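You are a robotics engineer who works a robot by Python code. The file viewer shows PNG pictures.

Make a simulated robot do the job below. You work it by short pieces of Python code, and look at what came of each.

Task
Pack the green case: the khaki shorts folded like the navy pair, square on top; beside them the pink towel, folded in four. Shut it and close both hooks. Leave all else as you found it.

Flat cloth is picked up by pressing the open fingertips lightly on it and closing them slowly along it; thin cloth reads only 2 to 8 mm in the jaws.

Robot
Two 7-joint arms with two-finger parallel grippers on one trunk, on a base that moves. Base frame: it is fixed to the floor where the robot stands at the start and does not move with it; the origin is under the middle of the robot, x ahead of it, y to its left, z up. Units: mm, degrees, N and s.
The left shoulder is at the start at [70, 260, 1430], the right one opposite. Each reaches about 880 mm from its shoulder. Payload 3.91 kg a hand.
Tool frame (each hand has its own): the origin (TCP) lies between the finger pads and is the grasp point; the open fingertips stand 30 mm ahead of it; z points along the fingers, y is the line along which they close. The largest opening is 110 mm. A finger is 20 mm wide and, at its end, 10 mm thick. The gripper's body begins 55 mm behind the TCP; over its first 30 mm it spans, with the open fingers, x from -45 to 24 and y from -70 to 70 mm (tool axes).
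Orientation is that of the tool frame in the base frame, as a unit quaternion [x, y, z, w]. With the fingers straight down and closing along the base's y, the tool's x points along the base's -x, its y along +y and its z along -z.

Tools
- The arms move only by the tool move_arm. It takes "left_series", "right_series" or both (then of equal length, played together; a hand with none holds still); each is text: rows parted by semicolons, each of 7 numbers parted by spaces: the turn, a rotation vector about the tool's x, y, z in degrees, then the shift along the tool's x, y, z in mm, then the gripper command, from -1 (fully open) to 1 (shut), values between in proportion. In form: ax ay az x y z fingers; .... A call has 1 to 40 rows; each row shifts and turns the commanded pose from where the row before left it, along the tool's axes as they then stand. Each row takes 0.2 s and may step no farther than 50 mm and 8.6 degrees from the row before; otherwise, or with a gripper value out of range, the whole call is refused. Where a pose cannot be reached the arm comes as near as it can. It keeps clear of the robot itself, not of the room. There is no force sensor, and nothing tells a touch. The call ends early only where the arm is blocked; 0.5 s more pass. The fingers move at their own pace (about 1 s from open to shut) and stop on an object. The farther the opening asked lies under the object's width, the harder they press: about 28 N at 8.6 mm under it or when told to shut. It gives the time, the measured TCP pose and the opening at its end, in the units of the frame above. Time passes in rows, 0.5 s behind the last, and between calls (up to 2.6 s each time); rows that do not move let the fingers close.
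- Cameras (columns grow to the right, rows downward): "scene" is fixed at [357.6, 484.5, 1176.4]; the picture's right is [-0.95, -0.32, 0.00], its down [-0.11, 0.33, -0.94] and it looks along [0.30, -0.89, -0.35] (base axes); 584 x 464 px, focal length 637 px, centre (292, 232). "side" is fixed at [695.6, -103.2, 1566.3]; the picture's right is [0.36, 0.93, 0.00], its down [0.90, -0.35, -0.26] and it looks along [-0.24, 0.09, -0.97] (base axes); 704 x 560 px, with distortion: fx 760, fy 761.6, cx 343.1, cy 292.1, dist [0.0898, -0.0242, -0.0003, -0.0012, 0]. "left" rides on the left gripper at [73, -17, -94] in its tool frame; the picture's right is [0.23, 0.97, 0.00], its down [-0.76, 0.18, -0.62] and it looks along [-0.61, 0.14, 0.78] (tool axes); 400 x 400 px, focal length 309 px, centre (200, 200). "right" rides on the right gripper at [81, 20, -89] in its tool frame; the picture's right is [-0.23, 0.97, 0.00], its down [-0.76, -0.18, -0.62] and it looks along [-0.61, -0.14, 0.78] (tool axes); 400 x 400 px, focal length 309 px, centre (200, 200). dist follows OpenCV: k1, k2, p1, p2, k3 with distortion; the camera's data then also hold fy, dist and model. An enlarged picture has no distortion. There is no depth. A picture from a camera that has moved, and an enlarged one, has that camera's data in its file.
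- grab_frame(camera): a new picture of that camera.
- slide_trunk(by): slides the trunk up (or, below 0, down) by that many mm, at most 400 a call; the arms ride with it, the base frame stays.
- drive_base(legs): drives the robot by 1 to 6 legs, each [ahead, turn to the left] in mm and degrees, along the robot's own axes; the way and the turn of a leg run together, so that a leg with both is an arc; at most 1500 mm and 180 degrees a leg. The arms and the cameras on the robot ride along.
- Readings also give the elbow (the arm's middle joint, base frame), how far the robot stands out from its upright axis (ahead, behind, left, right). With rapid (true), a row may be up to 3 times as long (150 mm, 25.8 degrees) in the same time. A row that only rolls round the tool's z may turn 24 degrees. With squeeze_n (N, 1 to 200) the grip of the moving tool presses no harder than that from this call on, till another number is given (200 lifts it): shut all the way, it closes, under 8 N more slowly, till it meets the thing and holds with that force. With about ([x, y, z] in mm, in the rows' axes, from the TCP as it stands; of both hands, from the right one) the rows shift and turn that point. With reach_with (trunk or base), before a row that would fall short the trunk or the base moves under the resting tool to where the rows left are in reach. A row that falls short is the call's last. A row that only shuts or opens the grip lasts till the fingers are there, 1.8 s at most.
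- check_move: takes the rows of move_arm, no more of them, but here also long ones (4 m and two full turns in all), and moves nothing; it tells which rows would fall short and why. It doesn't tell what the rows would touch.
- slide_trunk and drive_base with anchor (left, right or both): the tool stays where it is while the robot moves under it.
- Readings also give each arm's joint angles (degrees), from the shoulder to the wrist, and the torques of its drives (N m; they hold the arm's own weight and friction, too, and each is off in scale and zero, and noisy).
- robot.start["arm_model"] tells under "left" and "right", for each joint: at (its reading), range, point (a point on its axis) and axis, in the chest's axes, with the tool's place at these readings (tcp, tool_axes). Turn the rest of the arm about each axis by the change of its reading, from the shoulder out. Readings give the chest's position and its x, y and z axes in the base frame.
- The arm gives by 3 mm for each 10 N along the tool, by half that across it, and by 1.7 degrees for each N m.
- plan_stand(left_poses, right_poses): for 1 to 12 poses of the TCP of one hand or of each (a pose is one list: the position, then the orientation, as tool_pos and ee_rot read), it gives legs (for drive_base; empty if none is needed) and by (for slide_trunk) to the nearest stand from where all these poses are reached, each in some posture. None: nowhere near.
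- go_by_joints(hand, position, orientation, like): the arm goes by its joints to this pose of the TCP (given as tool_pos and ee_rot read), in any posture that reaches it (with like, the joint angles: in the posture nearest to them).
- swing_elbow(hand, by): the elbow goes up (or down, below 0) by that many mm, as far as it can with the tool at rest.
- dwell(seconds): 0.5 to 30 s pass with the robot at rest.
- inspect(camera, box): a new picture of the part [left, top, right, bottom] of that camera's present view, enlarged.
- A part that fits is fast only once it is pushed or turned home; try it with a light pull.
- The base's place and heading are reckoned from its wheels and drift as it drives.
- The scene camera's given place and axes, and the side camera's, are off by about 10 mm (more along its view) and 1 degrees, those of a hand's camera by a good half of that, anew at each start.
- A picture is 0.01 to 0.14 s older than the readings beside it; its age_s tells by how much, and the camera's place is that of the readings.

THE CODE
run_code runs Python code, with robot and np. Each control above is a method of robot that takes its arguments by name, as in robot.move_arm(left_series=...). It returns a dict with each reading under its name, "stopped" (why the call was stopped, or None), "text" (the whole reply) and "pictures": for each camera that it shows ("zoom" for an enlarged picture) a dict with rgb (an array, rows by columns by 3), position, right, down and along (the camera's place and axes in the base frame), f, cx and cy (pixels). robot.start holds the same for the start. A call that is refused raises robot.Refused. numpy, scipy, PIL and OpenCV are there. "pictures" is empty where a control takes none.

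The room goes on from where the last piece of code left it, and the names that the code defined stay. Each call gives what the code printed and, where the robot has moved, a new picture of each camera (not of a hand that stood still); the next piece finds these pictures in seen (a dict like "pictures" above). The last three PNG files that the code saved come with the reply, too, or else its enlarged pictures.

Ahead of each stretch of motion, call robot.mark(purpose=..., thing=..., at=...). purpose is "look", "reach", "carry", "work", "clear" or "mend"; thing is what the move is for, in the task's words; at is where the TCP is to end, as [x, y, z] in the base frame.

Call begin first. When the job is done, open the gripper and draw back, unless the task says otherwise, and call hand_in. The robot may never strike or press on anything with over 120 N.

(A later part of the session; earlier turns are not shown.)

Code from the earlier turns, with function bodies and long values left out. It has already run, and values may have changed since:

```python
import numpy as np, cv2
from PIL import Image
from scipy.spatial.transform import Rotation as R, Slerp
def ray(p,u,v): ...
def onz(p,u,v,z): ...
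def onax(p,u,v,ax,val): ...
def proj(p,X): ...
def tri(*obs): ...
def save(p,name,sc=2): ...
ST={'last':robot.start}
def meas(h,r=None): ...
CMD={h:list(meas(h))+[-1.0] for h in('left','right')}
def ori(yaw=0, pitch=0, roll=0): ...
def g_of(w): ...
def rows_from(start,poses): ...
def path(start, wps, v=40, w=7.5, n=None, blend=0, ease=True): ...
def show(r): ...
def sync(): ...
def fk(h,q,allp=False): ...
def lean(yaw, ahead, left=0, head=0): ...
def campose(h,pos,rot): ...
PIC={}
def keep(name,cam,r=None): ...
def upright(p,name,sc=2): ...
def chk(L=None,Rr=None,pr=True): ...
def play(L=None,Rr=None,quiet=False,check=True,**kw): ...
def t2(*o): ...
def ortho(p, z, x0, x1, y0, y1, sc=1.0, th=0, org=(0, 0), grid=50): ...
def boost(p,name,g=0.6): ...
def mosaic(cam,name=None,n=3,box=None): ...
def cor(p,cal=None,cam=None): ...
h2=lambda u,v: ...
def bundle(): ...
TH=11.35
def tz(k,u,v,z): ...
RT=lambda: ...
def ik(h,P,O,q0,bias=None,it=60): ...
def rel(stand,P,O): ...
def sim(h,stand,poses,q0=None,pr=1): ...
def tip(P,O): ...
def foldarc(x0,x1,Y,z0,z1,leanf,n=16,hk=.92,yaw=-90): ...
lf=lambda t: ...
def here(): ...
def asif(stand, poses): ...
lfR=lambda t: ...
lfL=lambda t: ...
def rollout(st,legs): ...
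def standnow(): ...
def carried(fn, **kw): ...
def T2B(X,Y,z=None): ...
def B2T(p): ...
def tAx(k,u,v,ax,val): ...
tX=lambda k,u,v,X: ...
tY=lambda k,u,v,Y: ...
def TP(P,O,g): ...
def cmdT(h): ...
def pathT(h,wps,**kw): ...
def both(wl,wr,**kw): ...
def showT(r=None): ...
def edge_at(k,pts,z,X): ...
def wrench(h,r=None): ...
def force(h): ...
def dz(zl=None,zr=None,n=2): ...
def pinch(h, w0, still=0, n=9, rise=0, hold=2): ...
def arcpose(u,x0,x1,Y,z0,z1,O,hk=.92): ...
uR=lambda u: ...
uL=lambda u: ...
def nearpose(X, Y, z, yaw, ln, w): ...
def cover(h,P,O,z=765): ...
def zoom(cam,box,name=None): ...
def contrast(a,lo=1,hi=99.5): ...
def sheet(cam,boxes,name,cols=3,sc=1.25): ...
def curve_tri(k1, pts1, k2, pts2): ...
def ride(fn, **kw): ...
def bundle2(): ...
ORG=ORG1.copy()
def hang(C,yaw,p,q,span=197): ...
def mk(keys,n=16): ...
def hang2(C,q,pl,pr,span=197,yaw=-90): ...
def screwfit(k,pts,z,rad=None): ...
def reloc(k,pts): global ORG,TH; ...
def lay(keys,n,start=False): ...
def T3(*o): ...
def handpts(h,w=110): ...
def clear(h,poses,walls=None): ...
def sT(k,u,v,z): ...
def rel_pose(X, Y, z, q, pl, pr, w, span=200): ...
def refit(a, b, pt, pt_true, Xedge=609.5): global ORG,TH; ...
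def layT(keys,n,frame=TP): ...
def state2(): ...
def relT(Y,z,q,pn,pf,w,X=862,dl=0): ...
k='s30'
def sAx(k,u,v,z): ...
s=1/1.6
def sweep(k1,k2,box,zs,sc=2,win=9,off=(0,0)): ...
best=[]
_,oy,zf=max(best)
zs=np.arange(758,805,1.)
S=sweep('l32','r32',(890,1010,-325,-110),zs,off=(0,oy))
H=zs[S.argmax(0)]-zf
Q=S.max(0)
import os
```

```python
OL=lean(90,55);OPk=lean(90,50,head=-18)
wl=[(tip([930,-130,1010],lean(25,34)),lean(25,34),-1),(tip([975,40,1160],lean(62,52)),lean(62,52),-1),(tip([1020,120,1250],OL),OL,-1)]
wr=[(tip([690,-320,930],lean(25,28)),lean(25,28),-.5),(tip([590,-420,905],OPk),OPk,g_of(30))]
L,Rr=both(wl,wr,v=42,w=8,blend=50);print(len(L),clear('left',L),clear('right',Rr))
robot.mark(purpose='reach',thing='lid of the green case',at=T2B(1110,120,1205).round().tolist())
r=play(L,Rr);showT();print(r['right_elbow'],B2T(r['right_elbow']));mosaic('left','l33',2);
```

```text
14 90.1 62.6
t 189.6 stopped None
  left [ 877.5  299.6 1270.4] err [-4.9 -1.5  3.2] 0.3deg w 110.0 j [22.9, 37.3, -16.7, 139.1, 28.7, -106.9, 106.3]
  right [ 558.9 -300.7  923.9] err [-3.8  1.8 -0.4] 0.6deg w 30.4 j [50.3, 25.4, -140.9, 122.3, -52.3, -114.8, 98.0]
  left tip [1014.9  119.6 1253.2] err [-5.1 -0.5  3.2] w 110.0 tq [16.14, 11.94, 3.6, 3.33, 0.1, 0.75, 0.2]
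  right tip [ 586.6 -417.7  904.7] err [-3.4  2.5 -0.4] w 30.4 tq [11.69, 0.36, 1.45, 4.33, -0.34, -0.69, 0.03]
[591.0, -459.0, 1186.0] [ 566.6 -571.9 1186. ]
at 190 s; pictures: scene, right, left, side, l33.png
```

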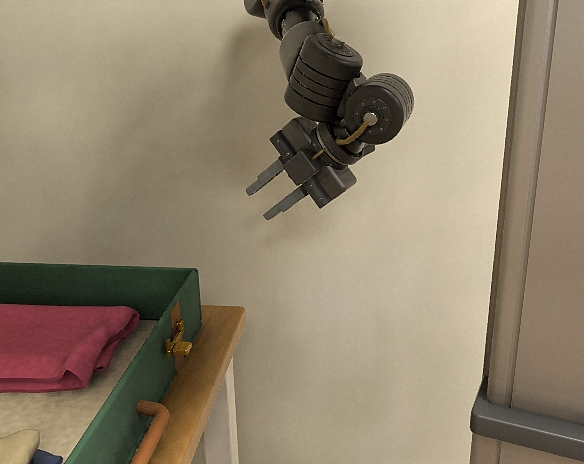

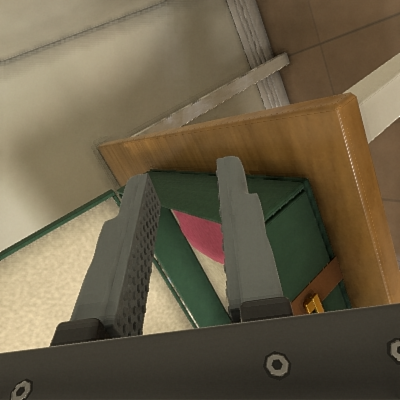

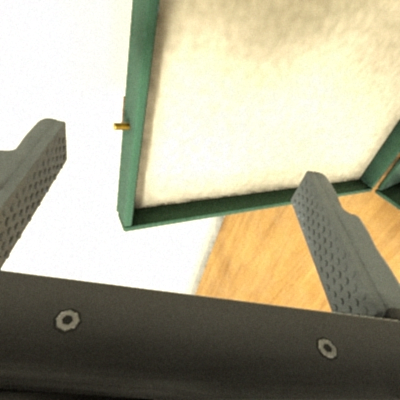

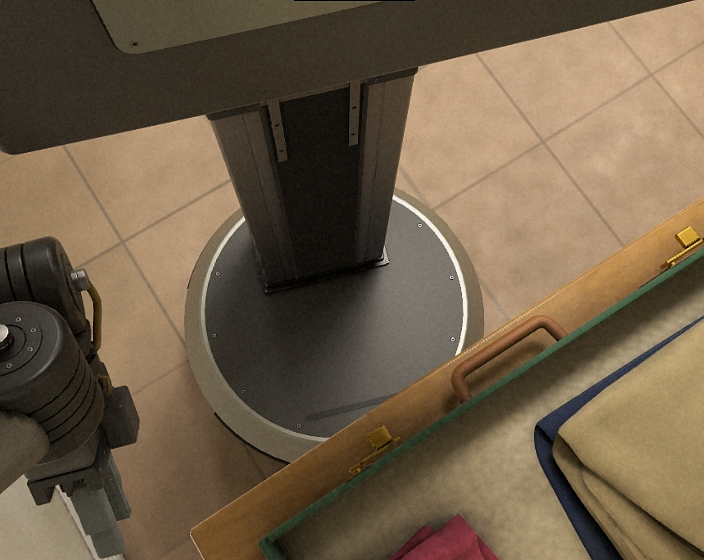

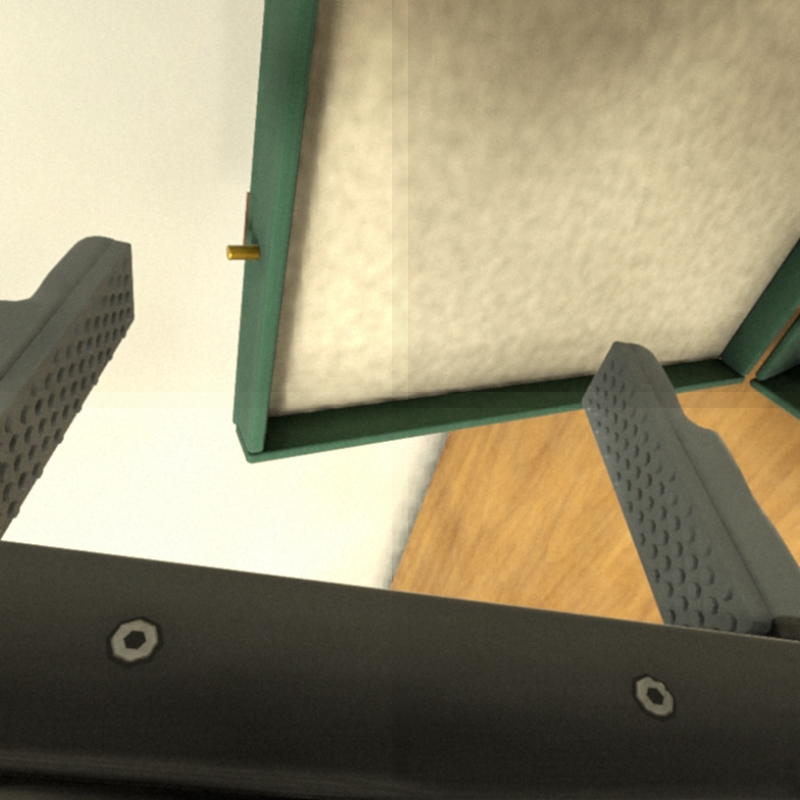

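```python
for Y in(264,270): print(Y,'rim corner',tY('l33',248,461,Y),'outer corner',tY('l33',235,426,Y),'lid bottom',tY('l33',745,379,Y),'case back top',tY('l33',752,380,Y))
print('panel inner',tY('l33',270,415,260),tY('l33',720,358,260))
print('top edges',[tz('l33',u,v,1224) for u,v in[(265,0),(236,400)]],'pin',[tY('l33',u,v,172) for u,v in[(228,253),(260,253)]])
print('right cam lid',[B2T(onz(cor(dict(seen['right'],cam='right')),u,v,z)) for u,v,z in[(304,181,760),(318,226,841)]])
```

```text
264 rim corner [1109.4  264.  1230.9] outer corner [1134.   264.  1226.7] lid bottom [1045.9  264.   848.5] case back top [1042.7  264.   842.9]
270 rim corner [1114.4  270.  1228.1] outer corner [1139.7  270.  1223.8] lid bottom [1049.2  270.   835.4] case back top [1046.   270.   829.7]
panel inner [1131.5  260.  1208.9] [1069.4  260.   851.8]
top edges [array([1143.5,   78.4, 1224. ]), array([1140.7,  252.8, 1224. ])] pin [array([1144.9,  172. , 1231. ]), array([1142.5,  172. , 1217.5])]
right cam lid [array([ 661.2, -329.3,  760. ]), array([ 581.3, -350.4,  841. ])]
at 190 s; pictures: none, as the robot has not moved
```

```python
sync()
HX,HZ,RAD,TK=1046.,843.,391.,26.
def lidpose(phi,lam,w,gap,d=22,Y=120):
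    # the lid's outer corner lies d behind the far finger's tip and 'gap' below its inner face
    p,l=np.radians([phi,lam]);u=np.array([-np.cos(p),0,np.sin(p)]);n=np.array([np.sin(p),0,np.cos(p)])
    f=np.array([np.sin(l),0,-np.cos(l)]);g=np.array([np.cos(l),0,np.sin(l)]);O=lean(90,lam)
    c=np.array([HX,Y,HZ])+RAD*u+TK*n;return TP(tip(c+d*f+(gap-w/2)*g,O),O,g_of(w))
print(B2T(lidpose(99.5,40,0,0,0)[0]+lidpose(99.5,40,0,0,0)[1].apply([0,0,30])))
pre=path(CMD['left'],[lidpose(99.5,44,76,14,-25),lidpose(99.5,40,66,10,24)],v=32,blend=20)
lamf=lambda ph:np.interp(ph,[2,20,45,70,99.5],[80,71,60,50,40])
gapf=lambda ph:np.interp(ph,[2,60,85,99.5],[12,10,4,2])
PH=[99.5,98,95,91,86.5,81.5,76,70.5,65,59.5,54,48.5,43,37.5,32,27,22,17.5,13.5,10.5,8.5,8]
arc=[lidpose(p,lamf(p),38,gapf(p),24) for p in PH]
end=[lidpose(p,lamf(p),38,12,d) for p,d in[(2.3,22),(2.3,-20)]]
chk(pre+arc+end);print(len(pre))
```

```text
[1136.2  120.  1224.3]
left hand would fall short: row 14, 15, 16, 17, 18, 19, 20, 21, 22, 23, 24, 25, 26, 27, 29, 30 (row 14: joint 4 at its end (1 is at the shoulder); short by 17.0 mm and 1.0 degrees; another posture of the arm reaches the last pose; with reach_with the robot looks for a place from which the rows are in reach)
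6
at 190 s; pictures: scene, side
```

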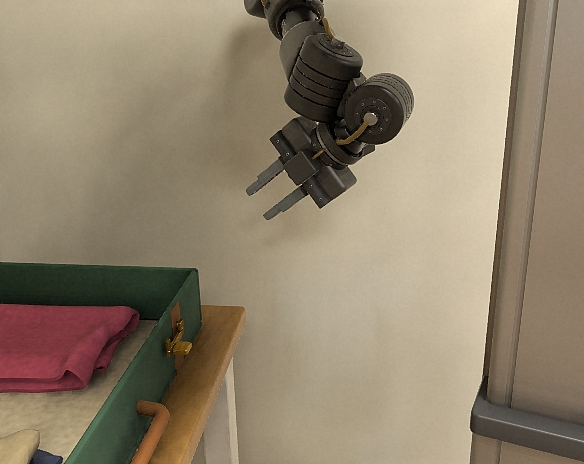

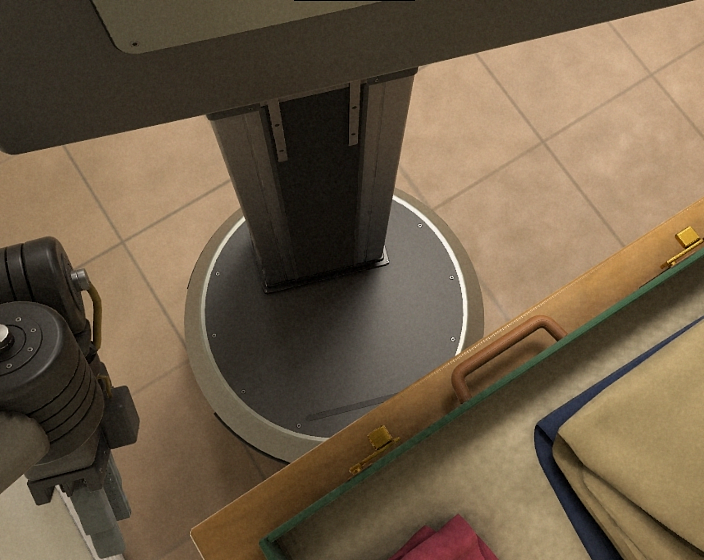

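```python
import inspect as _i
print(TH,ORG)
from PIL import Image
for c in ['scene','side','left']:
    r=robot.grab_frame(camera=c)
    Image.fromarray(r['pictures'][c]['rgb']).save(f'/tmp/now_{c}.png')
print(r['text'])
```

```text
10.812652315115539 [-72.8  -3.5]
taken
at 190 s; pictures: now_scene.png, now_side.png, now_left.png
```

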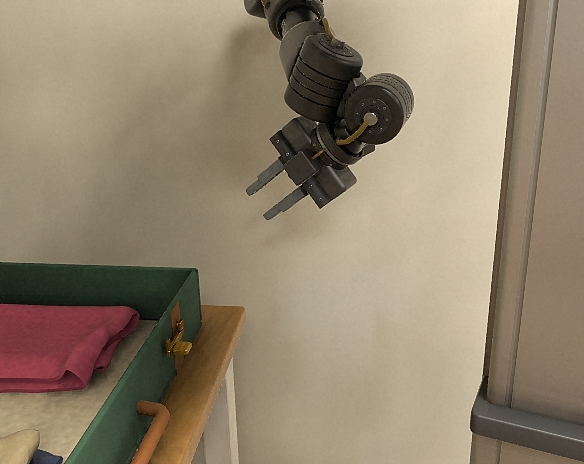

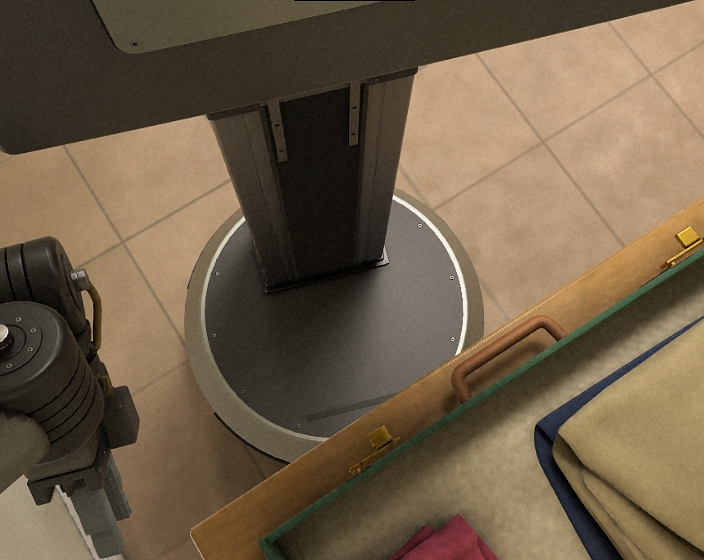

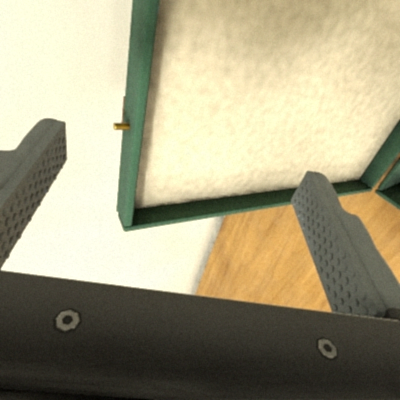

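```python
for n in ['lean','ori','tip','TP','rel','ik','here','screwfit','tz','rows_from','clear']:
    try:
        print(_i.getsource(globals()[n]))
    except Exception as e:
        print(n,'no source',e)
print(HX,HZ,RAD,TK)
print(len(pre),len(arc),len(end))
for nm,L in(('pre',pre),('arc',arc),('end',end)):
    for p,o,g in L:
        print(nm,B2T(p).round(0),(RT().inv()*o).apply([0,0,1]).round(2),round((1-g)*55))
print(PH)
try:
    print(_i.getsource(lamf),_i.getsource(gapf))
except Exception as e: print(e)
print(standnow())
r=robot.dwell.__doc__
print({k:v for k,v in ST['last'].items() if k not in('pictures','text')})
am=robot.start['arm_model']['left'];print(am)
```

```text
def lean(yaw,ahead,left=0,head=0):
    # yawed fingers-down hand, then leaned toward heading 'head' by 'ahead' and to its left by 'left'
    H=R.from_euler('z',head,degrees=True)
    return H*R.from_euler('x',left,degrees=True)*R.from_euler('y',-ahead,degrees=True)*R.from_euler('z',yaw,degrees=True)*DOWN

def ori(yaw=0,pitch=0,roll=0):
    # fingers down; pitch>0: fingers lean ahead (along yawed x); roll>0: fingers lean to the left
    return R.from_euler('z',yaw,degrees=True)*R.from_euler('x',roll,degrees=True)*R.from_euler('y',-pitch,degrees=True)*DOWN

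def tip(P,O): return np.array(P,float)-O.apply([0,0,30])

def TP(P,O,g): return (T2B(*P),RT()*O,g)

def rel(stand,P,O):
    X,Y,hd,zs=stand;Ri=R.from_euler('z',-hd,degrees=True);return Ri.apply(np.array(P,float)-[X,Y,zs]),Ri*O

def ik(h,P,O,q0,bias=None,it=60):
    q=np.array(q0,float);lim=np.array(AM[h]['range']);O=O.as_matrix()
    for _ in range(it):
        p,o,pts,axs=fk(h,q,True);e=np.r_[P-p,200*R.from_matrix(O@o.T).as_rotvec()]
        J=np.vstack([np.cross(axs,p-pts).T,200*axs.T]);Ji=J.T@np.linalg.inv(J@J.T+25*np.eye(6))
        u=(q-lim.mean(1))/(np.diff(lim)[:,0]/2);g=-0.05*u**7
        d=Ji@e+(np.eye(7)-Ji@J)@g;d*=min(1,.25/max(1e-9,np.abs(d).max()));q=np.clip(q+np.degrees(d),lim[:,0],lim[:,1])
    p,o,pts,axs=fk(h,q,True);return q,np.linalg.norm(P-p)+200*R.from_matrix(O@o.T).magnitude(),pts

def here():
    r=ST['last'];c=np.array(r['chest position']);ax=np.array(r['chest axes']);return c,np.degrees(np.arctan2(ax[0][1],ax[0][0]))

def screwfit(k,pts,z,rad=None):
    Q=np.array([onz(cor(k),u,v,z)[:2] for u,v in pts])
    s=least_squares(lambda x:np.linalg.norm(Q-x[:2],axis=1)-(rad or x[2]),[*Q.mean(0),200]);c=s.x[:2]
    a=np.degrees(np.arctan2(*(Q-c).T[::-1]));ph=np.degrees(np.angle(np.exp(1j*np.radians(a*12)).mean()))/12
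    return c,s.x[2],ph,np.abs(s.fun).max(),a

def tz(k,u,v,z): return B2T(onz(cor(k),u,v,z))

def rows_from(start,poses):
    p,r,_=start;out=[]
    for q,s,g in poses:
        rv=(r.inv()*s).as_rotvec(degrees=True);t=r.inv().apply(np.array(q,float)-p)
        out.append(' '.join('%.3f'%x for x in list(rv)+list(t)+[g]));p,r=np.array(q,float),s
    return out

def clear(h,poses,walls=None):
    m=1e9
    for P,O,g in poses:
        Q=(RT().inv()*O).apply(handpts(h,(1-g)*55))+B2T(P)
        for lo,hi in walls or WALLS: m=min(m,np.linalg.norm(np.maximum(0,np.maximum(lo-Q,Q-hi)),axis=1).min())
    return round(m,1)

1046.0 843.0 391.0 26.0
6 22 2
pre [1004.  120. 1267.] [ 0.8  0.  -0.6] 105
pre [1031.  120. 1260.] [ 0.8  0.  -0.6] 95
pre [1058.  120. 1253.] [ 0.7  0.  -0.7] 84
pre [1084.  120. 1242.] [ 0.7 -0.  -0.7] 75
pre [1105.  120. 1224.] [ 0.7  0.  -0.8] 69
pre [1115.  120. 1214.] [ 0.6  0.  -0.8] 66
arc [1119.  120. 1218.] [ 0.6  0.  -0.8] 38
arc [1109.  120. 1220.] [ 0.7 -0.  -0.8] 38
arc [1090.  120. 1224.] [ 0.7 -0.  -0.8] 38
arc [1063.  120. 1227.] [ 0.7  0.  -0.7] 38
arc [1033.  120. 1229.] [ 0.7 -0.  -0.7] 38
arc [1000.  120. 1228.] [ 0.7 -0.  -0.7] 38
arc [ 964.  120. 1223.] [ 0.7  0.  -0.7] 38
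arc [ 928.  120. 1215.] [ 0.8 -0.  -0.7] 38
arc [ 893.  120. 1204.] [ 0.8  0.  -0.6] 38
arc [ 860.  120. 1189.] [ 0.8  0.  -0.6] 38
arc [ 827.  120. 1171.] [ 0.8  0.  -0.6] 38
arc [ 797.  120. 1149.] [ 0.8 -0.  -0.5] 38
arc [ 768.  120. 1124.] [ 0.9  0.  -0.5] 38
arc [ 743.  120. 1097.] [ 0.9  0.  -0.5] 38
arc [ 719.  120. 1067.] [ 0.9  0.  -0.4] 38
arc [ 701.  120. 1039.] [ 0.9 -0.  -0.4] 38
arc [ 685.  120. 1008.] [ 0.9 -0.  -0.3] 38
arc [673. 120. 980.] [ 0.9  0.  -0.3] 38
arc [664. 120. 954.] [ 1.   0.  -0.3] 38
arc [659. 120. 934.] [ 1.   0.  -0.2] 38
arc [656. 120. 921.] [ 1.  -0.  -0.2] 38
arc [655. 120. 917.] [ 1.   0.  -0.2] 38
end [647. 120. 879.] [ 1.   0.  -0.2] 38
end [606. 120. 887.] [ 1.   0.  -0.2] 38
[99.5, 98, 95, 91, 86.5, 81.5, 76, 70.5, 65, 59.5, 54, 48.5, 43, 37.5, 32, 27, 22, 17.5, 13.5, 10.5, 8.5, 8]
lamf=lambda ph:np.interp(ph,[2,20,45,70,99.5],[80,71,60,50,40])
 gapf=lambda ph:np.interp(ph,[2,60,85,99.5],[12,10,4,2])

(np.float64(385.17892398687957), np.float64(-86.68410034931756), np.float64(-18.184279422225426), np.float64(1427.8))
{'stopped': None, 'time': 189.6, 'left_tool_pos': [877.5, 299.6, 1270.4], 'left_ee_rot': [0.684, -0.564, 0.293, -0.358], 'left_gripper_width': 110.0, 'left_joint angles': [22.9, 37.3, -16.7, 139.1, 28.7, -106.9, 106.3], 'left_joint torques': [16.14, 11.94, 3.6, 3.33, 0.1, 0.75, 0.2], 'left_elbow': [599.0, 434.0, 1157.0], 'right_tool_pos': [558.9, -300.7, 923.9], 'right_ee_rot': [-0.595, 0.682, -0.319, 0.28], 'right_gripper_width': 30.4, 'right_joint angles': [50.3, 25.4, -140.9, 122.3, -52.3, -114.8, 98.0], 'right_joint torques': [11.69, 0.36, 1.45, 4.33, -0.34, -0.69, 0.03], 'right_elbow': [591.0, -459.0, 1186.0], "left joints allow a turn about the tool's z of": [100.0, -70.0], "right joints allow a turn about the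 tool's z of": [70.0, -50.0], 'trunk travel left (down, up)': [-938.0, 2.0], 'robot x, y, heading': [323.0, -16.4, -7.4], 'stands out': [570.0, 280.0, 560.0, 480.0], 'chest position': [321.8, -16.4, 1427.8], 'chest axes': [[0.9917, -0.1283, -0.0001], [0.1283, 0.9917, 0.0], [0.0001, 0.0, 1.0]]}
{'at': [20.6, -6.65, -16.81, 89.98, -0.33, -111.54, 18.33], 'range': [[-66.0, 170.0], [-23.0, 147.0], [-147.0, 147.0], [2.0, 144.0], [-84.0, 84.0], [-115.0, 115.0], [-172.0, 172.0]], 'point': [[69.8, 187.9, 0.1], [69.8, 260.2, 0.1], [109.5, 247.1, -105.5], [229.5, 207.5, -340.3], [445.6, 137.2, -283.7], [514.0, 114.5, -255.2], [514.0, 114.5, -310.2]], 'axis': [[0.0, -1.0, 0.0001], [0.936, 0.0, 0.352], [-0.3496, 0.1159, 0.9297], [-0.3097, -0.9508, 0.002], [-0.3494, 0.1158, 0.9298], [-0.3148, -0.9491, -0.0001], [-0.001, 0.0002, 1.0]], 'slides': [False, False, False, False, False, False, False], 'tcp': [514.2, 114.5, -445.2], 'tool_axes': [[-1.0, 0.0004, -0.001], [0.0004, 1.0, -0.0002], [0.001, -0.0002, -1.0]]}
at 190 s; pictures: none, as the robot has not moved
```

```python
def hookpose(pv,a,w,Xtip=643,r=35,off=-12,lam=90):
    # fork round the hook's tab, turned by a degrees about the pivot (axis +X)
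    Q=R.from_euler('x',a,degrees=True);O=Q*lean(90,lam)
    P=np.array([Xtip,pv[0],pv[1]])+Q.apply([0,r,off]);return (tip(P,O),O,g_of(w))
toT=lambda L:[(B2T(p),RT().inv()*o,g) for p,o,g in L]
s0=standnow()
for leg in ([-105,18],[-120,18],[-135,18]):
    e=rollout(s0[:3],[leg])[-1];st=(e[0],e[1],e[2],1428);print('stand',np.round(st))
    LT=toT(pre[-2:]+arc+end)+[hookpose((168,824),0,16,Xtip=615)]+[hookpose((168,824),a,16) for a in(0,20,45,70,92)]
    sim('left',st,LT,ST['last']['left_joint angles'],pr=3)
    chk(asif(st,LT))
    RTp=[hookpose((-219,824),0,16,Xtip=600)]+[hookpose((-219,824),a,16) for a in(0,20,45,70,92)]
    sim('right',st,RTp,[0,15,0,60,0,40,90],pr=2)
    chk(None,asif(st,RTp))
```

```text
stand [ 282.  -70.   -0. 1428.]
l [1105.  120. 1224.] e0 [ 59.  -6.  -6.  57.  16. -74.  82.] elbow [ 690.  144. 1261.]
l [1109.  120. 1220.] e0 [ 60.  -6.  -6.  54.  12. -74.  86.] elbow [ 694.  149. 1266.]
l [1033.  120. 1229.] e0 [ 47.  -2. -13.  83.  16. -86.  88.] elbow [ 649.  171. 1192.]
l [ 928.  120. 1215.] e0 [ 34.   9. -27. 110.  23. -93.  96.] elbow [ 587.  237. 1133.]
l [ 827.  120. 1171.] e0 [ 38.  37. -61. 129.  16. -88. 142.] elbow [ 561.  395. 1185.]
l [ 743.  120. 1097.] e231 [  56.   37.  -93.  133.  -56. -101.  172.] elbow [ 617.  394. 1247.]
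l [ 685.  120. 1008.] e336 [  70.   11. -147.  121.  -26. -115.  172.] elbow [ 697.  243. 1278.]
l [659. 120. 934.] e541 [  71.  -23. -147.  120.    3. -115.  172.] elbow [ 668.   26. 1294.]
l [647. 120. 879.] e517 [  69.  -23. -147.  113.   14. -115.  172.] elbow [ 663.   26. 1283.]
l [613. 203. 812.] e635 [  66.  -23. -147.  111.    8. -115.  172.] elbow [ 653.   26. 1265.]
l [613. 191. 853.] e254 [  52.   -2. -147.   92.   -4. -115.  172.] elbow [ 634.  156. 1175.]
l [613. 179. 859.] e162 [  45.    3. -147.   84.  -19. -115.  172.] elbow [ 603.  189. 1143.]
left hand would fall short: row 14, 15, 16, 17, 18, 19, 20, 21, 22, 23, 24, 25, 26, 27, 28, 29, 30, 31, 32 (row 14: joint 7 at its end (1 is at the shoulder); short by 9.0 mm and 1.0 degrees; another posture of the arm reaches the last pose; with reach_with the robot looks for a place from which the rows are in reach)
r [ 570. -184.  812.] e0 [-16.  -8. -36.  44.  56.  50. -60.] elbow [ 271. -260. 1064.]
r [ 613. -182.  825.] e0 [-15.  -6. -35.  53.  48.  44. -49.] elbow [ 277. -273. 1060.]
r [ 613. -196.  853.] e0 [-22.  -3. -29.  69.  34.  40. -11.] elbow [ 237. -293. 1068.]
r [ 613. -208.  859.] e0 [-24.  -3. -25.  73.  29.  39.   8.] elbow [ 225. -298. 1072.]
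right hand would fall short: row 1, 2, 3, 4, 5, 6 (row 1: joint 3, 6 at its end (1 is at the shoulder); short by 169.0 mm and 38.0 degrees; another posture of the arm reaches the last pose; with reach_with the robot looks for a place from which the rows are in reach)
stand [ 267.  -68.   -0. 1428.]
l [1105.  120. 1224.] e0 [ 62.  -7.  -5.  50.  14. -71.  83.] elbow [ 684.  145. 1279.]
l [1109.  120. 1220.] e0 [ 63.  -6.  -5.  47.  10. -70.  88.] elbow [ 687.  150. 1286.]
l [1033.  120. 1229.] e0 [ 49.  -2. -12.  79.  13. -84.  89.] elbow [ 642.  170. 1201.]
l [ 928.  120. 1215.] e0 [ 35.   7. -24. 107.  20. -91.  95.] elbow [ 577.  228. 1136.]
l [ 827.  120. 1171.] e0 [ 37.  34. -60. 126.  21. -87. 134.] elbow [ 548.  384. 1176.]
l [ 743.  120. 1097.] e229 [  87.   24. -141.  131.  -12.  -99.  172.] elbow [ 691.  325. 1383.]
l [ 685.  120. 1008.] e342 [  78.    1. -147.  123.    2. -115.  172.] elbow [ 703.  180. 1326.]
l [659. 120. 934.] e530 [  73.  -23. -147.  119.    7. -115.  172.] elbow [ 657.   28. 1305.]
l [647. 120. 879.] e510 [  71.  -23. -147.  112.   17. -115.  172.] elbow [ 652.   28. 1291.]
l [613. 203. 812.] e630 [  67.  -23. -147.  111.   10. -115.  172.] elbow [ 642.   28. 1272.]
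l [613. 191. 853.] e244 [  53.   -2. -147.   91.   -3. -115.  172.] elbow [ 623.  161. 1179.]
l [613. 179. 859.] e154 [  46.    3. -147.   83.  -19. -115.  172.] elbow [ 594.  191. 1148.]
left hand would fall short: row 15, 16, 17, 18, 19, 20, 21, 22, 23, 24, 25, 26, 27, 28, 29, 30, 31, 32 (row 15: joint 7 at its end (1 is at the shoulder); short by 37.0 mm and 2.0 degrees; another posture of the arm reaches the last pose; with reach_with the robot looks for a place from which the rows are in reach)
r [ 570. -184.  812.] e0 [-15.  -7. -37.  44.  56.  49. -59.] elbow [ 266. -260. 1061.]
r [ 613. -182.  825.] e0 [-14.  -6. -35.  52.  47.  43. -48.] elbow [ 273. -272. 1058.]
r [ 613. -196.  853.] e0 [-20.  -3. -29.  68.  34.  39. -11.] elbow [ 232. -292. 1065.]
r [ 613. -208.  859.] e0 [-22.  -3. -25.  72.  29.  38.   8.] elbow [ 220. -297. 1068.]
right hand would fall short: row 1, 2, 3, 4, 5, 6 (row 1: joint 3, 6 at its end (1 is at the shoulder); short by 166.0 mm and 38.0 degrees; another posture of the arm reaches the last pose; with reach_with the robot looks for a place from which the rows are in reach)
stand [ 252.  -65.   -0. 1428.]
l [1105.  120. 1224.] e0 [ 66.  -7.  -4.  42.  12. -67.  85.] elbow [ 678.  146. 1302.]
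l [1109.  120. 1220.] e0 [ 67.  -6.  -5.  38.   8. -65.  90.] elbow [ 682.  151. 1311.]
l [1033.  120. 1229.] e0 [ 51.  -3. -11.  75.  11. -81.  91.] elbow [ 634.  169. 1212.]
l [ 928.  120. 1215.] e0 [ 36.   6. -23. 104.  18. -89.  95.] elbow [ 569.  220. 1140.]
l [ 827.  120. 1171.] e0 [ 35.  31. -56. 123.  25. -86. 126.] elbow [ 532.  369. 1163.]
l [ 743.  120. 1097.] e238 [  93.   15. -147.  129.   10.  -99.  172.] elbow [ 694.  273. 1419.]
l [ 685.  120. 1008.] e337 [  80.   -0. -147.  122.    7. -114.  172.] elbow [ 692.  175. 1340.]
l [659. 120. 934.] e504 [  75.  -22. -147.  118.   12. -115.  172.] elbow [ 651.   39. 1316.]
l [647. 120. 879.] e503 [  72.  -23. -147.  112.   20. -115.  172.] elbow [ 640.   30. 1299.]
l [613. 203. 812.] e624 [  69.  -23. -147.  111.   12. -115.  172.] elbow [ 631.   30. 1279.]
l [613. 191. 853.] e235 [  54.   -2. -147.   89.   -2. -115.  172.] elbow [ 612.  166. 1183.]
l [613. 179. 859.] e147 [  47.    2. -147.   82.  -19. -115.  172.] elbow [ 584.  193. 1153.]
left hand would fall short: row 15, 16, 17, 18, 19, 20, 21, 22, 23, 24, 25, 26, 27, 28, 29, 30, 31, 32 (row 15: joint 3, 7 at its end (1 is at the shoulder); short by 21.0 mm and 2.0 degrees; another posture of the arm reaches the last pose; with reach_with the robot looks for a place from which the rows are in reach)
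r [ 570. -184.  812.] e0 [-13.  -7. -37.  43.  56.  47. -59.] elbow [ 261. -260. 1059.]
r [ 613. -182.  825.] e0 [-12.  -5. -35.  51.  47.  42. -48.] elbow [ 269. -271. 1056.]
r [ 613. -196.  853.] e0 [-18.  -3. -29.  68.  34.  38. -10.] elbow [ 228. -291. 1062.]
r [ 613. -208.  859.] e0 [-20.  -2. -25.  72.  28.  37.   9.] elbow [ 216. -296. 1065.]
right hand would fall short: row 1, 2, 3, 4, 5, 6 (row 1: joint 3, 6 at its end (1 is at the shoulder); short by 167.0 mm and 38.0 degrees; another posture of the arm reaches the last pose; with reach_with the robot looks for a place from which the rows are in reach)
at 190 s; pictures: scene, side
```

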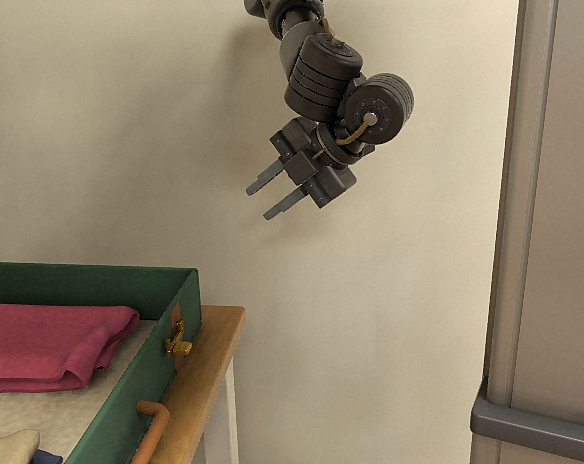

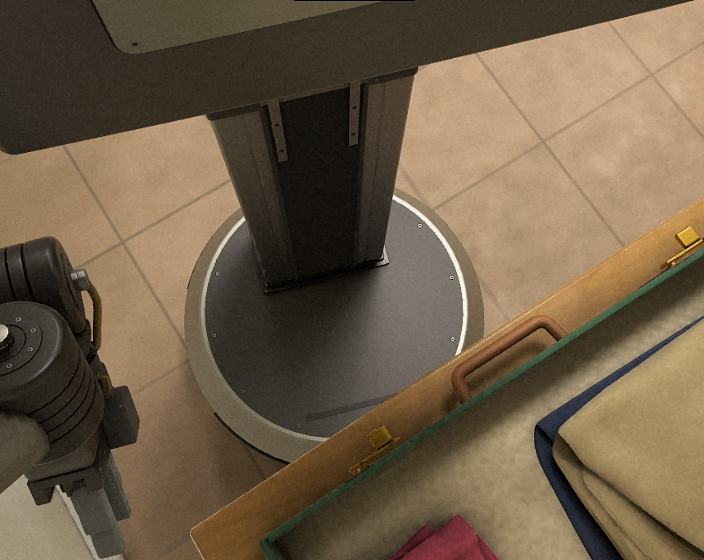

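```python
W=56
lamf=lambda ph:np.interp(ph,[2,15,35,55,70,85,99.5],[80,84,86,81,70,56,42])
def gapf(ph,d=22):
    a=np.radians(ph+lamf(ph));s,c=np.sin(a),-np.cos(a)
    low=W-max(26*s,(d*c+9)/s)      # gap with the lid resting on the lower finger
    return float(np.interp(ph,[78,92],[low,2]))
PH=[99.5,97.5,94,90,85.5,80.5,75,69.5,64,58.5,53,47.5,42,36.5,31,26,21.5,17,13,10,8.5,8]
def mkarc(): return [lidpose(p,lamf(p),W,gapf(p)) for p in PH]
print([(p,round(gapf(p),1)) for p in PH])
for leg in ([-105,18],[-120,18]):
    e=rollout(s0[:3],[leg])[-1];st=(e[0],e[1],e[2],1428);print('stand',np.round(st))
    LT=toT([lidpose(99.5,42,W+14,14,d=8)]+mkarc()+[lidpose(2.3,80,W,gapf(2.3)),lidpose(2.3,80,W,gapf(2.3),d=-20)])+[hookpose((168,824),0,16,Xtip=615)]+[hookpose((168,824),a,16) for a in(0,20,45,70,92)]
    sim('left',st,LT,ST['last']['left_joint angles'],pr=2)
    chk(asif(st,LT))
```

```text
[(99.5, 2.0), (97.5, 2.0), (94, 2.0), (90, 3.8), (85.5, 7.8), (80.5, 12.6), (75, 15.4), (69.5, 15.9), (64, 17.7), (58.5, 19.3), (53, 21.8), (47.5, 25.5), (42, 28.7), (36.5, 31.6), (31, 32.8), (26, 31.7), (21.5, 31.0), (17, 30.5), (13, 30.2), (10, 30.0), (8.5, 30.0), (8, 30.0)]
stand [ 282.  -70.   -0. 1428.]
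l [1106.  120. 1227.] e0 [ 59.  -6.  -6.  57.  16. -74.  82.] elbow [ 690.  145. 1260.]
l [1099.  120. 1215.] e0 [ 55.  -5.  -7.  61.  14. -73.  85.] elbow [ 680.  149. 1240.]
l [1051.  120. 1220.] e0 [ 45.  -2. -12.  82.  16. -76.  87.] elbow [ 641.  166. 1182.]
l [ 993.  120. 1224.] e0 [ 35.   3. -20.  99.  21. -74.  90.] elbow [ 594.  201. 1135.]
l [ 922.  120. 1210.] e0 [ 27.  15. -37. 114.  41. -66.  89.] elbow [ 545.  268. 1110.]
l [ 854.  120. 1183.] e0 [ 17.  17. -45. 123.  55. -50.  80.] elbow [ 479.  282. 1082.]
l [ 793.  120. 1147.] e0 [  4.  18. -46. 127.  55. -35.  79.] elbow [ 400.  288. 1064.]
l [ 739.  120. 1101.] e0 [ -7.  20. -48. 125.  53. -20.  83.] elbow [ 332.  299. 1065.]
l [ 698.  120. 1042.] e0 [-14.  21. -49. 118.  52.  -9.  89.] elbow [ 287.  303. 1072.]
l [672. 120. 985.] e0 [-17.  20. -48. 108.  51.  -1.  96.] elbow [ 266.  297. 1074.]
l [658. 120. 940.] e0 [-18.  18. -47. 100.  50.   4. 101.] elbow [ 257.  285. 1073.]
l [655. 120. 926.] e0 [-19.  17. -46.  97.  49.   5. 102.] elbow [ 255.  280. 1072.]
l [608. 120. 896.] e0 [-23.  16. -46.  93.  50.  11. 104.] elbow [ 226.  273. 1080.]
l [613. 203. 812.] e0 [-17.   9. -30.  56.  45.  43. 124.] elbow [ 270.  235. 1060.]
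l [613. 201. 840.] e0 [-17.  15. -42.  64.  56.  33.  83.] elbow [ 266.  269. 1067.]
l [613. 179. 859.] e0 [-16.  17. -50.  70.  62.  26.  34.] elbow [ 269.  280. 1069.]
every row is in reach
stand [ 267.  -68.   -0. 1428.]
l [1106.  120. 1227.] e0 [ 62.  -7.  -5.  50.  14. -70.  84.] elbow [ 684.  145. 1279.]
l [1099.  120. 1215.] e0 [ 58.  -6.  -6.  55.  12. -70.  86.] elbow [ 674.  150. 1256.]
l [1051.  120. 1220.] e0 [ 47.  -3. -11.  77.  14. -73.  88.] elbow [ 634.  166. 1192.]
l [ 993.  120. 1224.] e0 [ 37.   2. -19.  96.  18. -72.  91.] elbow [ 587.  198. 1142.]
l [ 922.  120. 1210.] e0 [ 28.  13. -34. 111.  36. -65.  91.] elbow [ 533.  258. 1109.]
l [ 854.  120. 1183.] e0 [ 17.  16. -43. 120.  51. -50.  82.] elbow [ 470.  278. 1083.]
l [ 793.  120. 1147.] e0 [  5.  18. -45. 124.  53. -36.  81.] elbow [ 395.  285. 1064.]
l [ 739.  120. 1101.] e0 [ -5.  19. -47. 123.  52. -21.  84.] elbow [ 328.  297. 1063.]
l [ 698.  120. 1042.] e0 [-12.  20. -48. 116.  51. -10.  90.] elbow [ 284.  301. 1068.]
l [672. 120. 985.] e0 [-15.  19. -48. 107.  50.  -2.  96.] elbow [ 262.  295. 1071.]
l [658. 120. 940.] e0 [-17.  17. -47.  99.  49.   3. 101.] elbow [ 253.  284. 1069.]
l [655. 120. 926.] e0 [-17.  16. -46.  96.  48.   4. 102.] elbow [ 251.  278. 1069.]
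l [608. 120. 896.] e0 [-22.  15. -46.  92.  49.  10. 104.] elbow [ 221.  272. 1076.]
l [613. 203. 812.] e0 [-15.   9. -30.  55.  45.  43. 124.] elbow [ 265.  235. 1058.]
l [613. 201. 840.] e0 [-15.  15. -43.  64.  56.  31.  83.] elbow [ 261.  270. 1064.]
l [613. 179. 859.] e0 [-14.  17. -51.  69.  62.  25.  34.] elbow [ 265.  281. 1066.]
every row is in reach
at 190 s; pictures: scene, side
```

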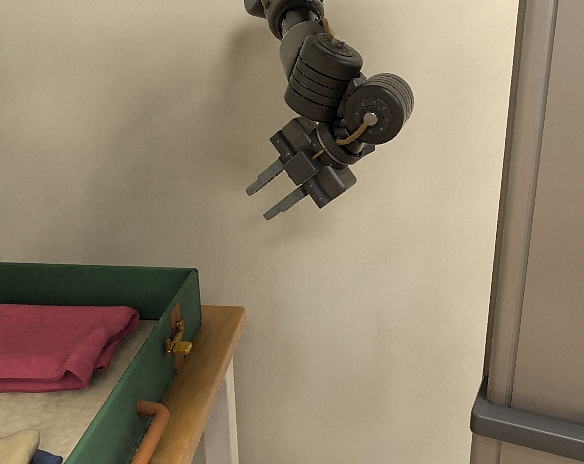

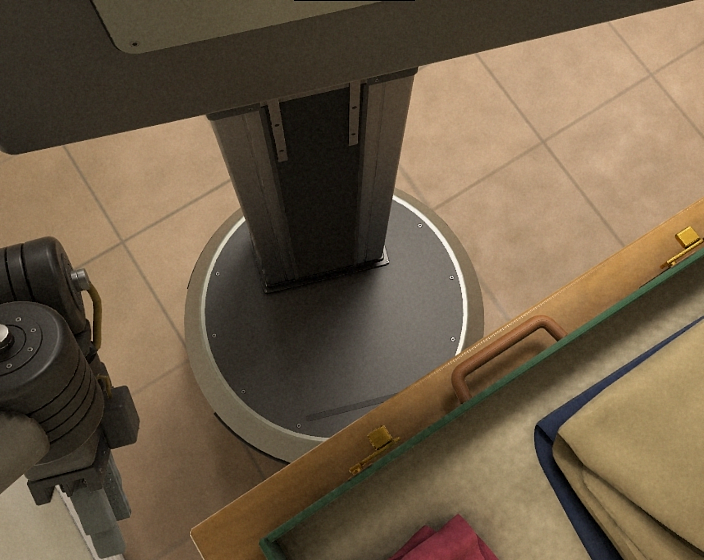

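```python
mosaic('left','ld0',2)
robot.mark(purpose='reach',thing='lid of the green case',at=[float(x) for x in CMD['left'][0].round(0)])
r=ride(robot.drive_base,legs=[[-120,18]],anchor='left')
sync();showT()
mosaic('left','ld1',2);mosaic('side','sd_l',2)
print(r['left_joint angles'],r['right_joint angles'])
```

```text
stand [ 269.7  -67.4    0.3 1427.8]
t 193.2 stopped None
  left [ 877.1  306.5 1270.7] err [-0.4  6.9  0.3] 1.0deg w 110.0 j [44.2, 3.0, -21.6, 96.2, 24.7, -85.1, 87.3]
  right [ 520.1 -214.4  923.8] err [-38.8  86.3  -0.1] 18.6deg w 30.4 j [50.4, 25.4, -141.1, 122.2, -52.6, -114.8, 98.4]
  left tip [1015.7  127.  1253.4] err [0. 0. 0.] w 110.0 tq [27.57, -1.84, 2.21, 6.68, -0.18, 0.75, 0.07]
  right tip [ 565.9 -318.3  904.6] err [0. 0. 0.] w 30.4 tq [11.68, 1.74, 1.4, 5.05, -0.26, -0.74, -0.07]
[44.2, 3.0, -21.6, 96.2, 24.7, -85.1, 87.3] [50.4, 25.4, -141.1, 122.2, -52.6, -114.8, 98.4]
at 193 s; pictures: scene, right, left, side, ld0.png, ld1.png, sd_l.png
```

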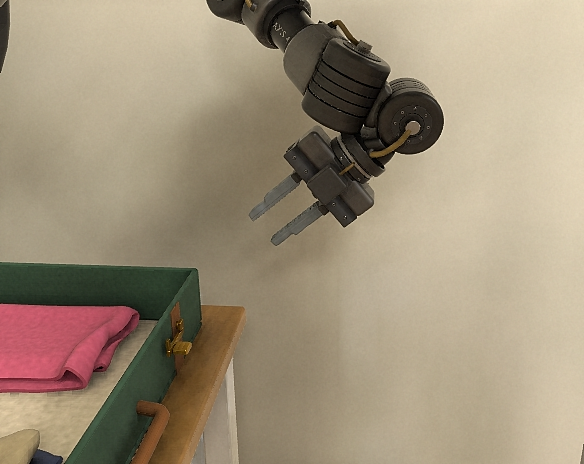

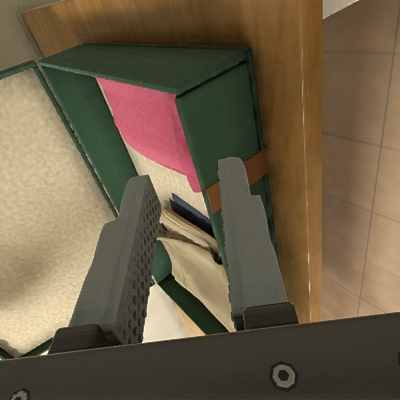

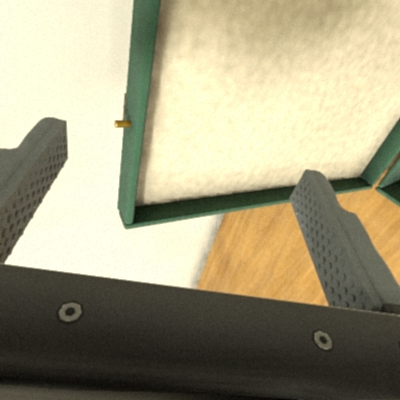

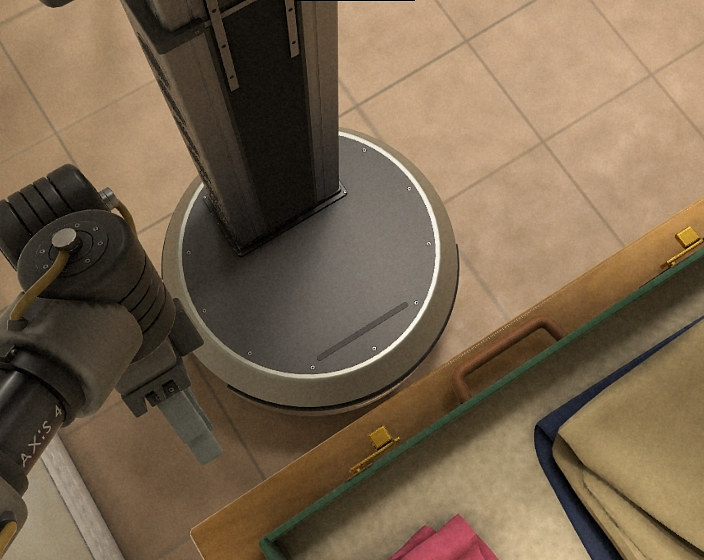

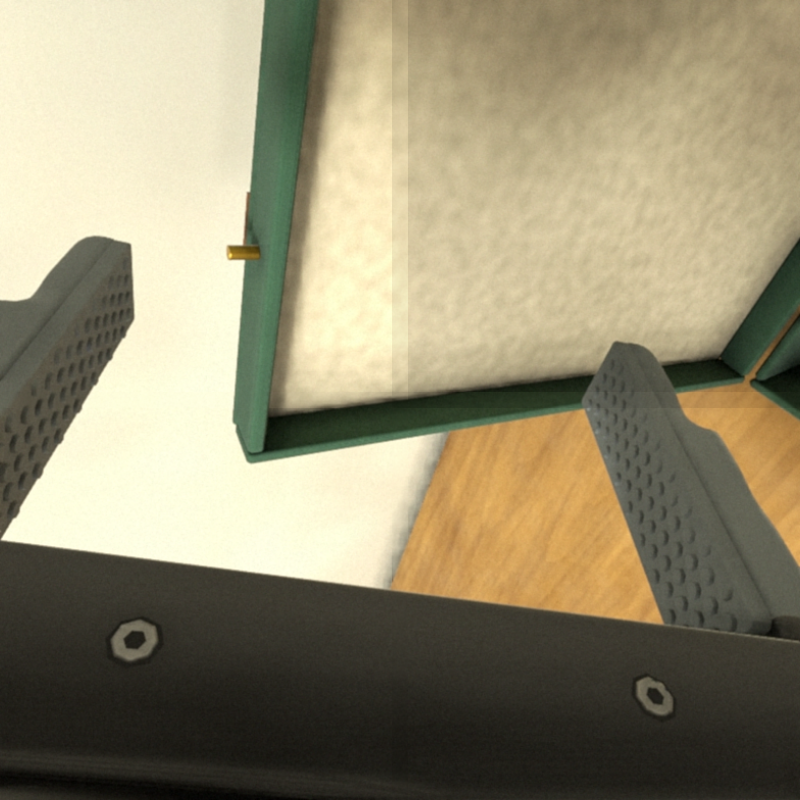

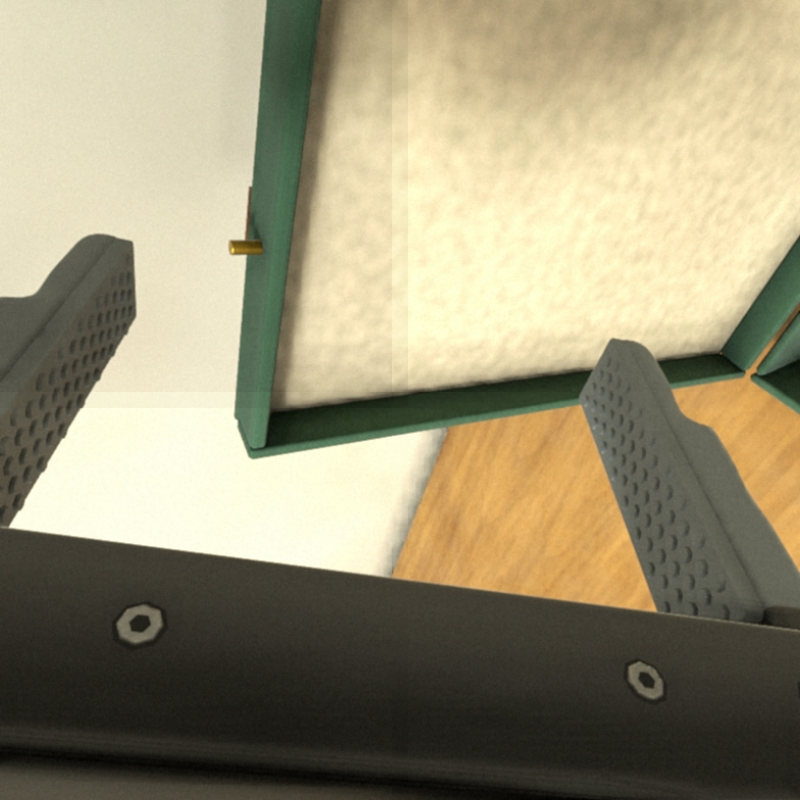

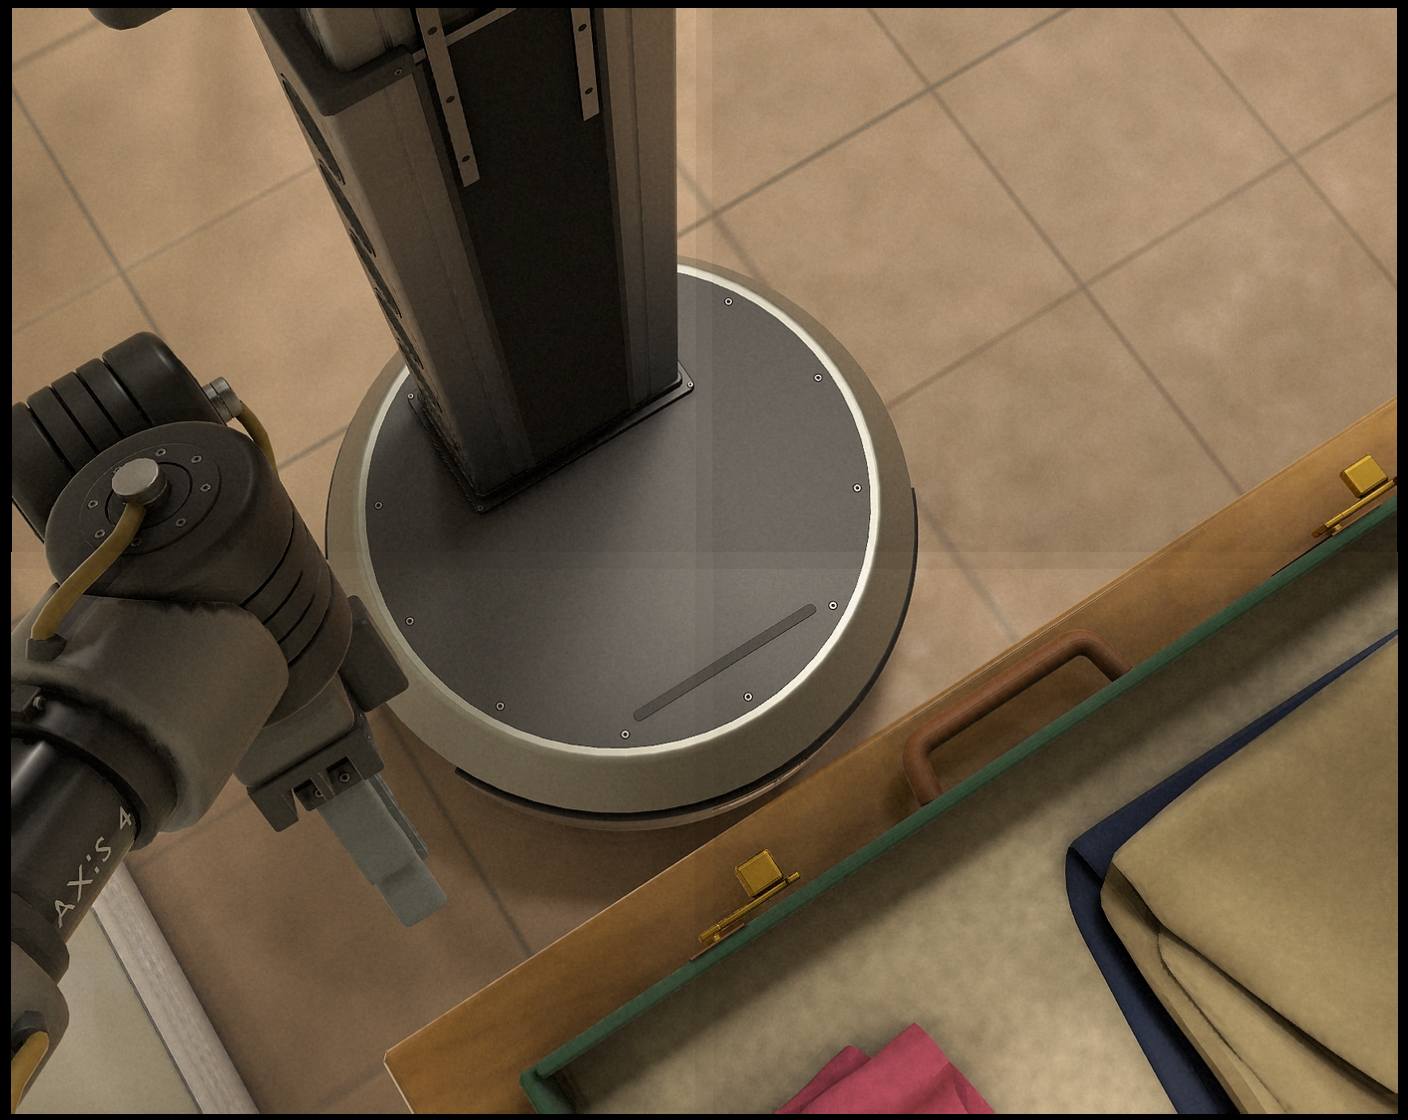

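```python
reloc('sd_l',[(728.5,301.5),(818,378),(857,488),(833,605),(748,696.5),(625,734),(500,706),(409.5,621),(378,505.5)])
print(standnow());showT()
print([k for k in PIC if PIC[k].get('cam')=='left'][-12:])
def proj(k,P):
    c=cor(k);d=T2B(*P)-c['position'];z=d@c['along'];return (c['cx']+c['f']*(d@c['right'])/z,c['cy']+c['f']*(d@c['down'])/z)
def lidpts(phi):
    p=np.radians(phi);u=np.array([-np.cos(p),0,np.sin(p)]);n=np.array([np.sin(p),0,np.cos(p)]);H=np.array([HX,0,HZ]);Yv=np.array([0,1,0])
    L=[]
    for t in(0,TK):
        L.append((H+RAD*u+t*n+Yv*-100,H+RAD*u+t*n+Yv*268));L.append((H+t*n+Yv*268,H+RAD*u+t*n+Yv*268))
    L.append((H+RAD*u+13*n+Yv*168,H+(RAD+14)*u+13*n+Yv*168))
    return L
def overlay(k,L,name):
    im=PIC[k]['rgb'].copy()
    for a,b in L:
        pts=[proj(k,a+(b-a)*t) for t in np.linspace(0,1,30) if (T2B(*(a+(b-a)*t))-cor(k)['position'])@cor(k)['along']>30]
        for p,q in zip(pts,pts[1:]): cv2.line(im,tuple(int(round(x*4)) for x in p),tuple(int(round(x*4)) for x in q),(255,0,0),1,cv2.LINE_AA,2)
    Image.fromarray(im).save(name)
overlay('ld1',lidpts(99.5),'ov.png')
Image.fromarray(cv2.resize(np.asarray(robot.start['pictures']['left']['rgb']),None,fx=2,fy=2)).save('st_left.png')
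```

```text
true stand [271.6 -66.7] -0.11 fit 0.3 reckoned [ 269.7  -67.4    0.3 1427.8]
(np.float64(271.57395652409275), np.float64(-66.73530331327746), np.float64(-0.11360682008314171), np.float64(1427.8))
  left tip [1019.1  121.9 1253.4] err [0. 0. 0.] w 110.0 tq [27.57, -1.84, 2.21, 6.68, -0.18, 0.75, 0.07]
  right tip [ 565.9 -319.9  904.6] err [0. 0. 0.] w 30.4 tq [11.68, 1.74, 1.4, 5.05, -0.26, -0.74, -0.07]
['l22', 'l23', 'l24', 'l25', 'l26', 'l27', 'l29', 'l31', 'l32', 'l33', 'ld0', 'ld1']
at 193 s; pictures: ov.png, st_left.png
```

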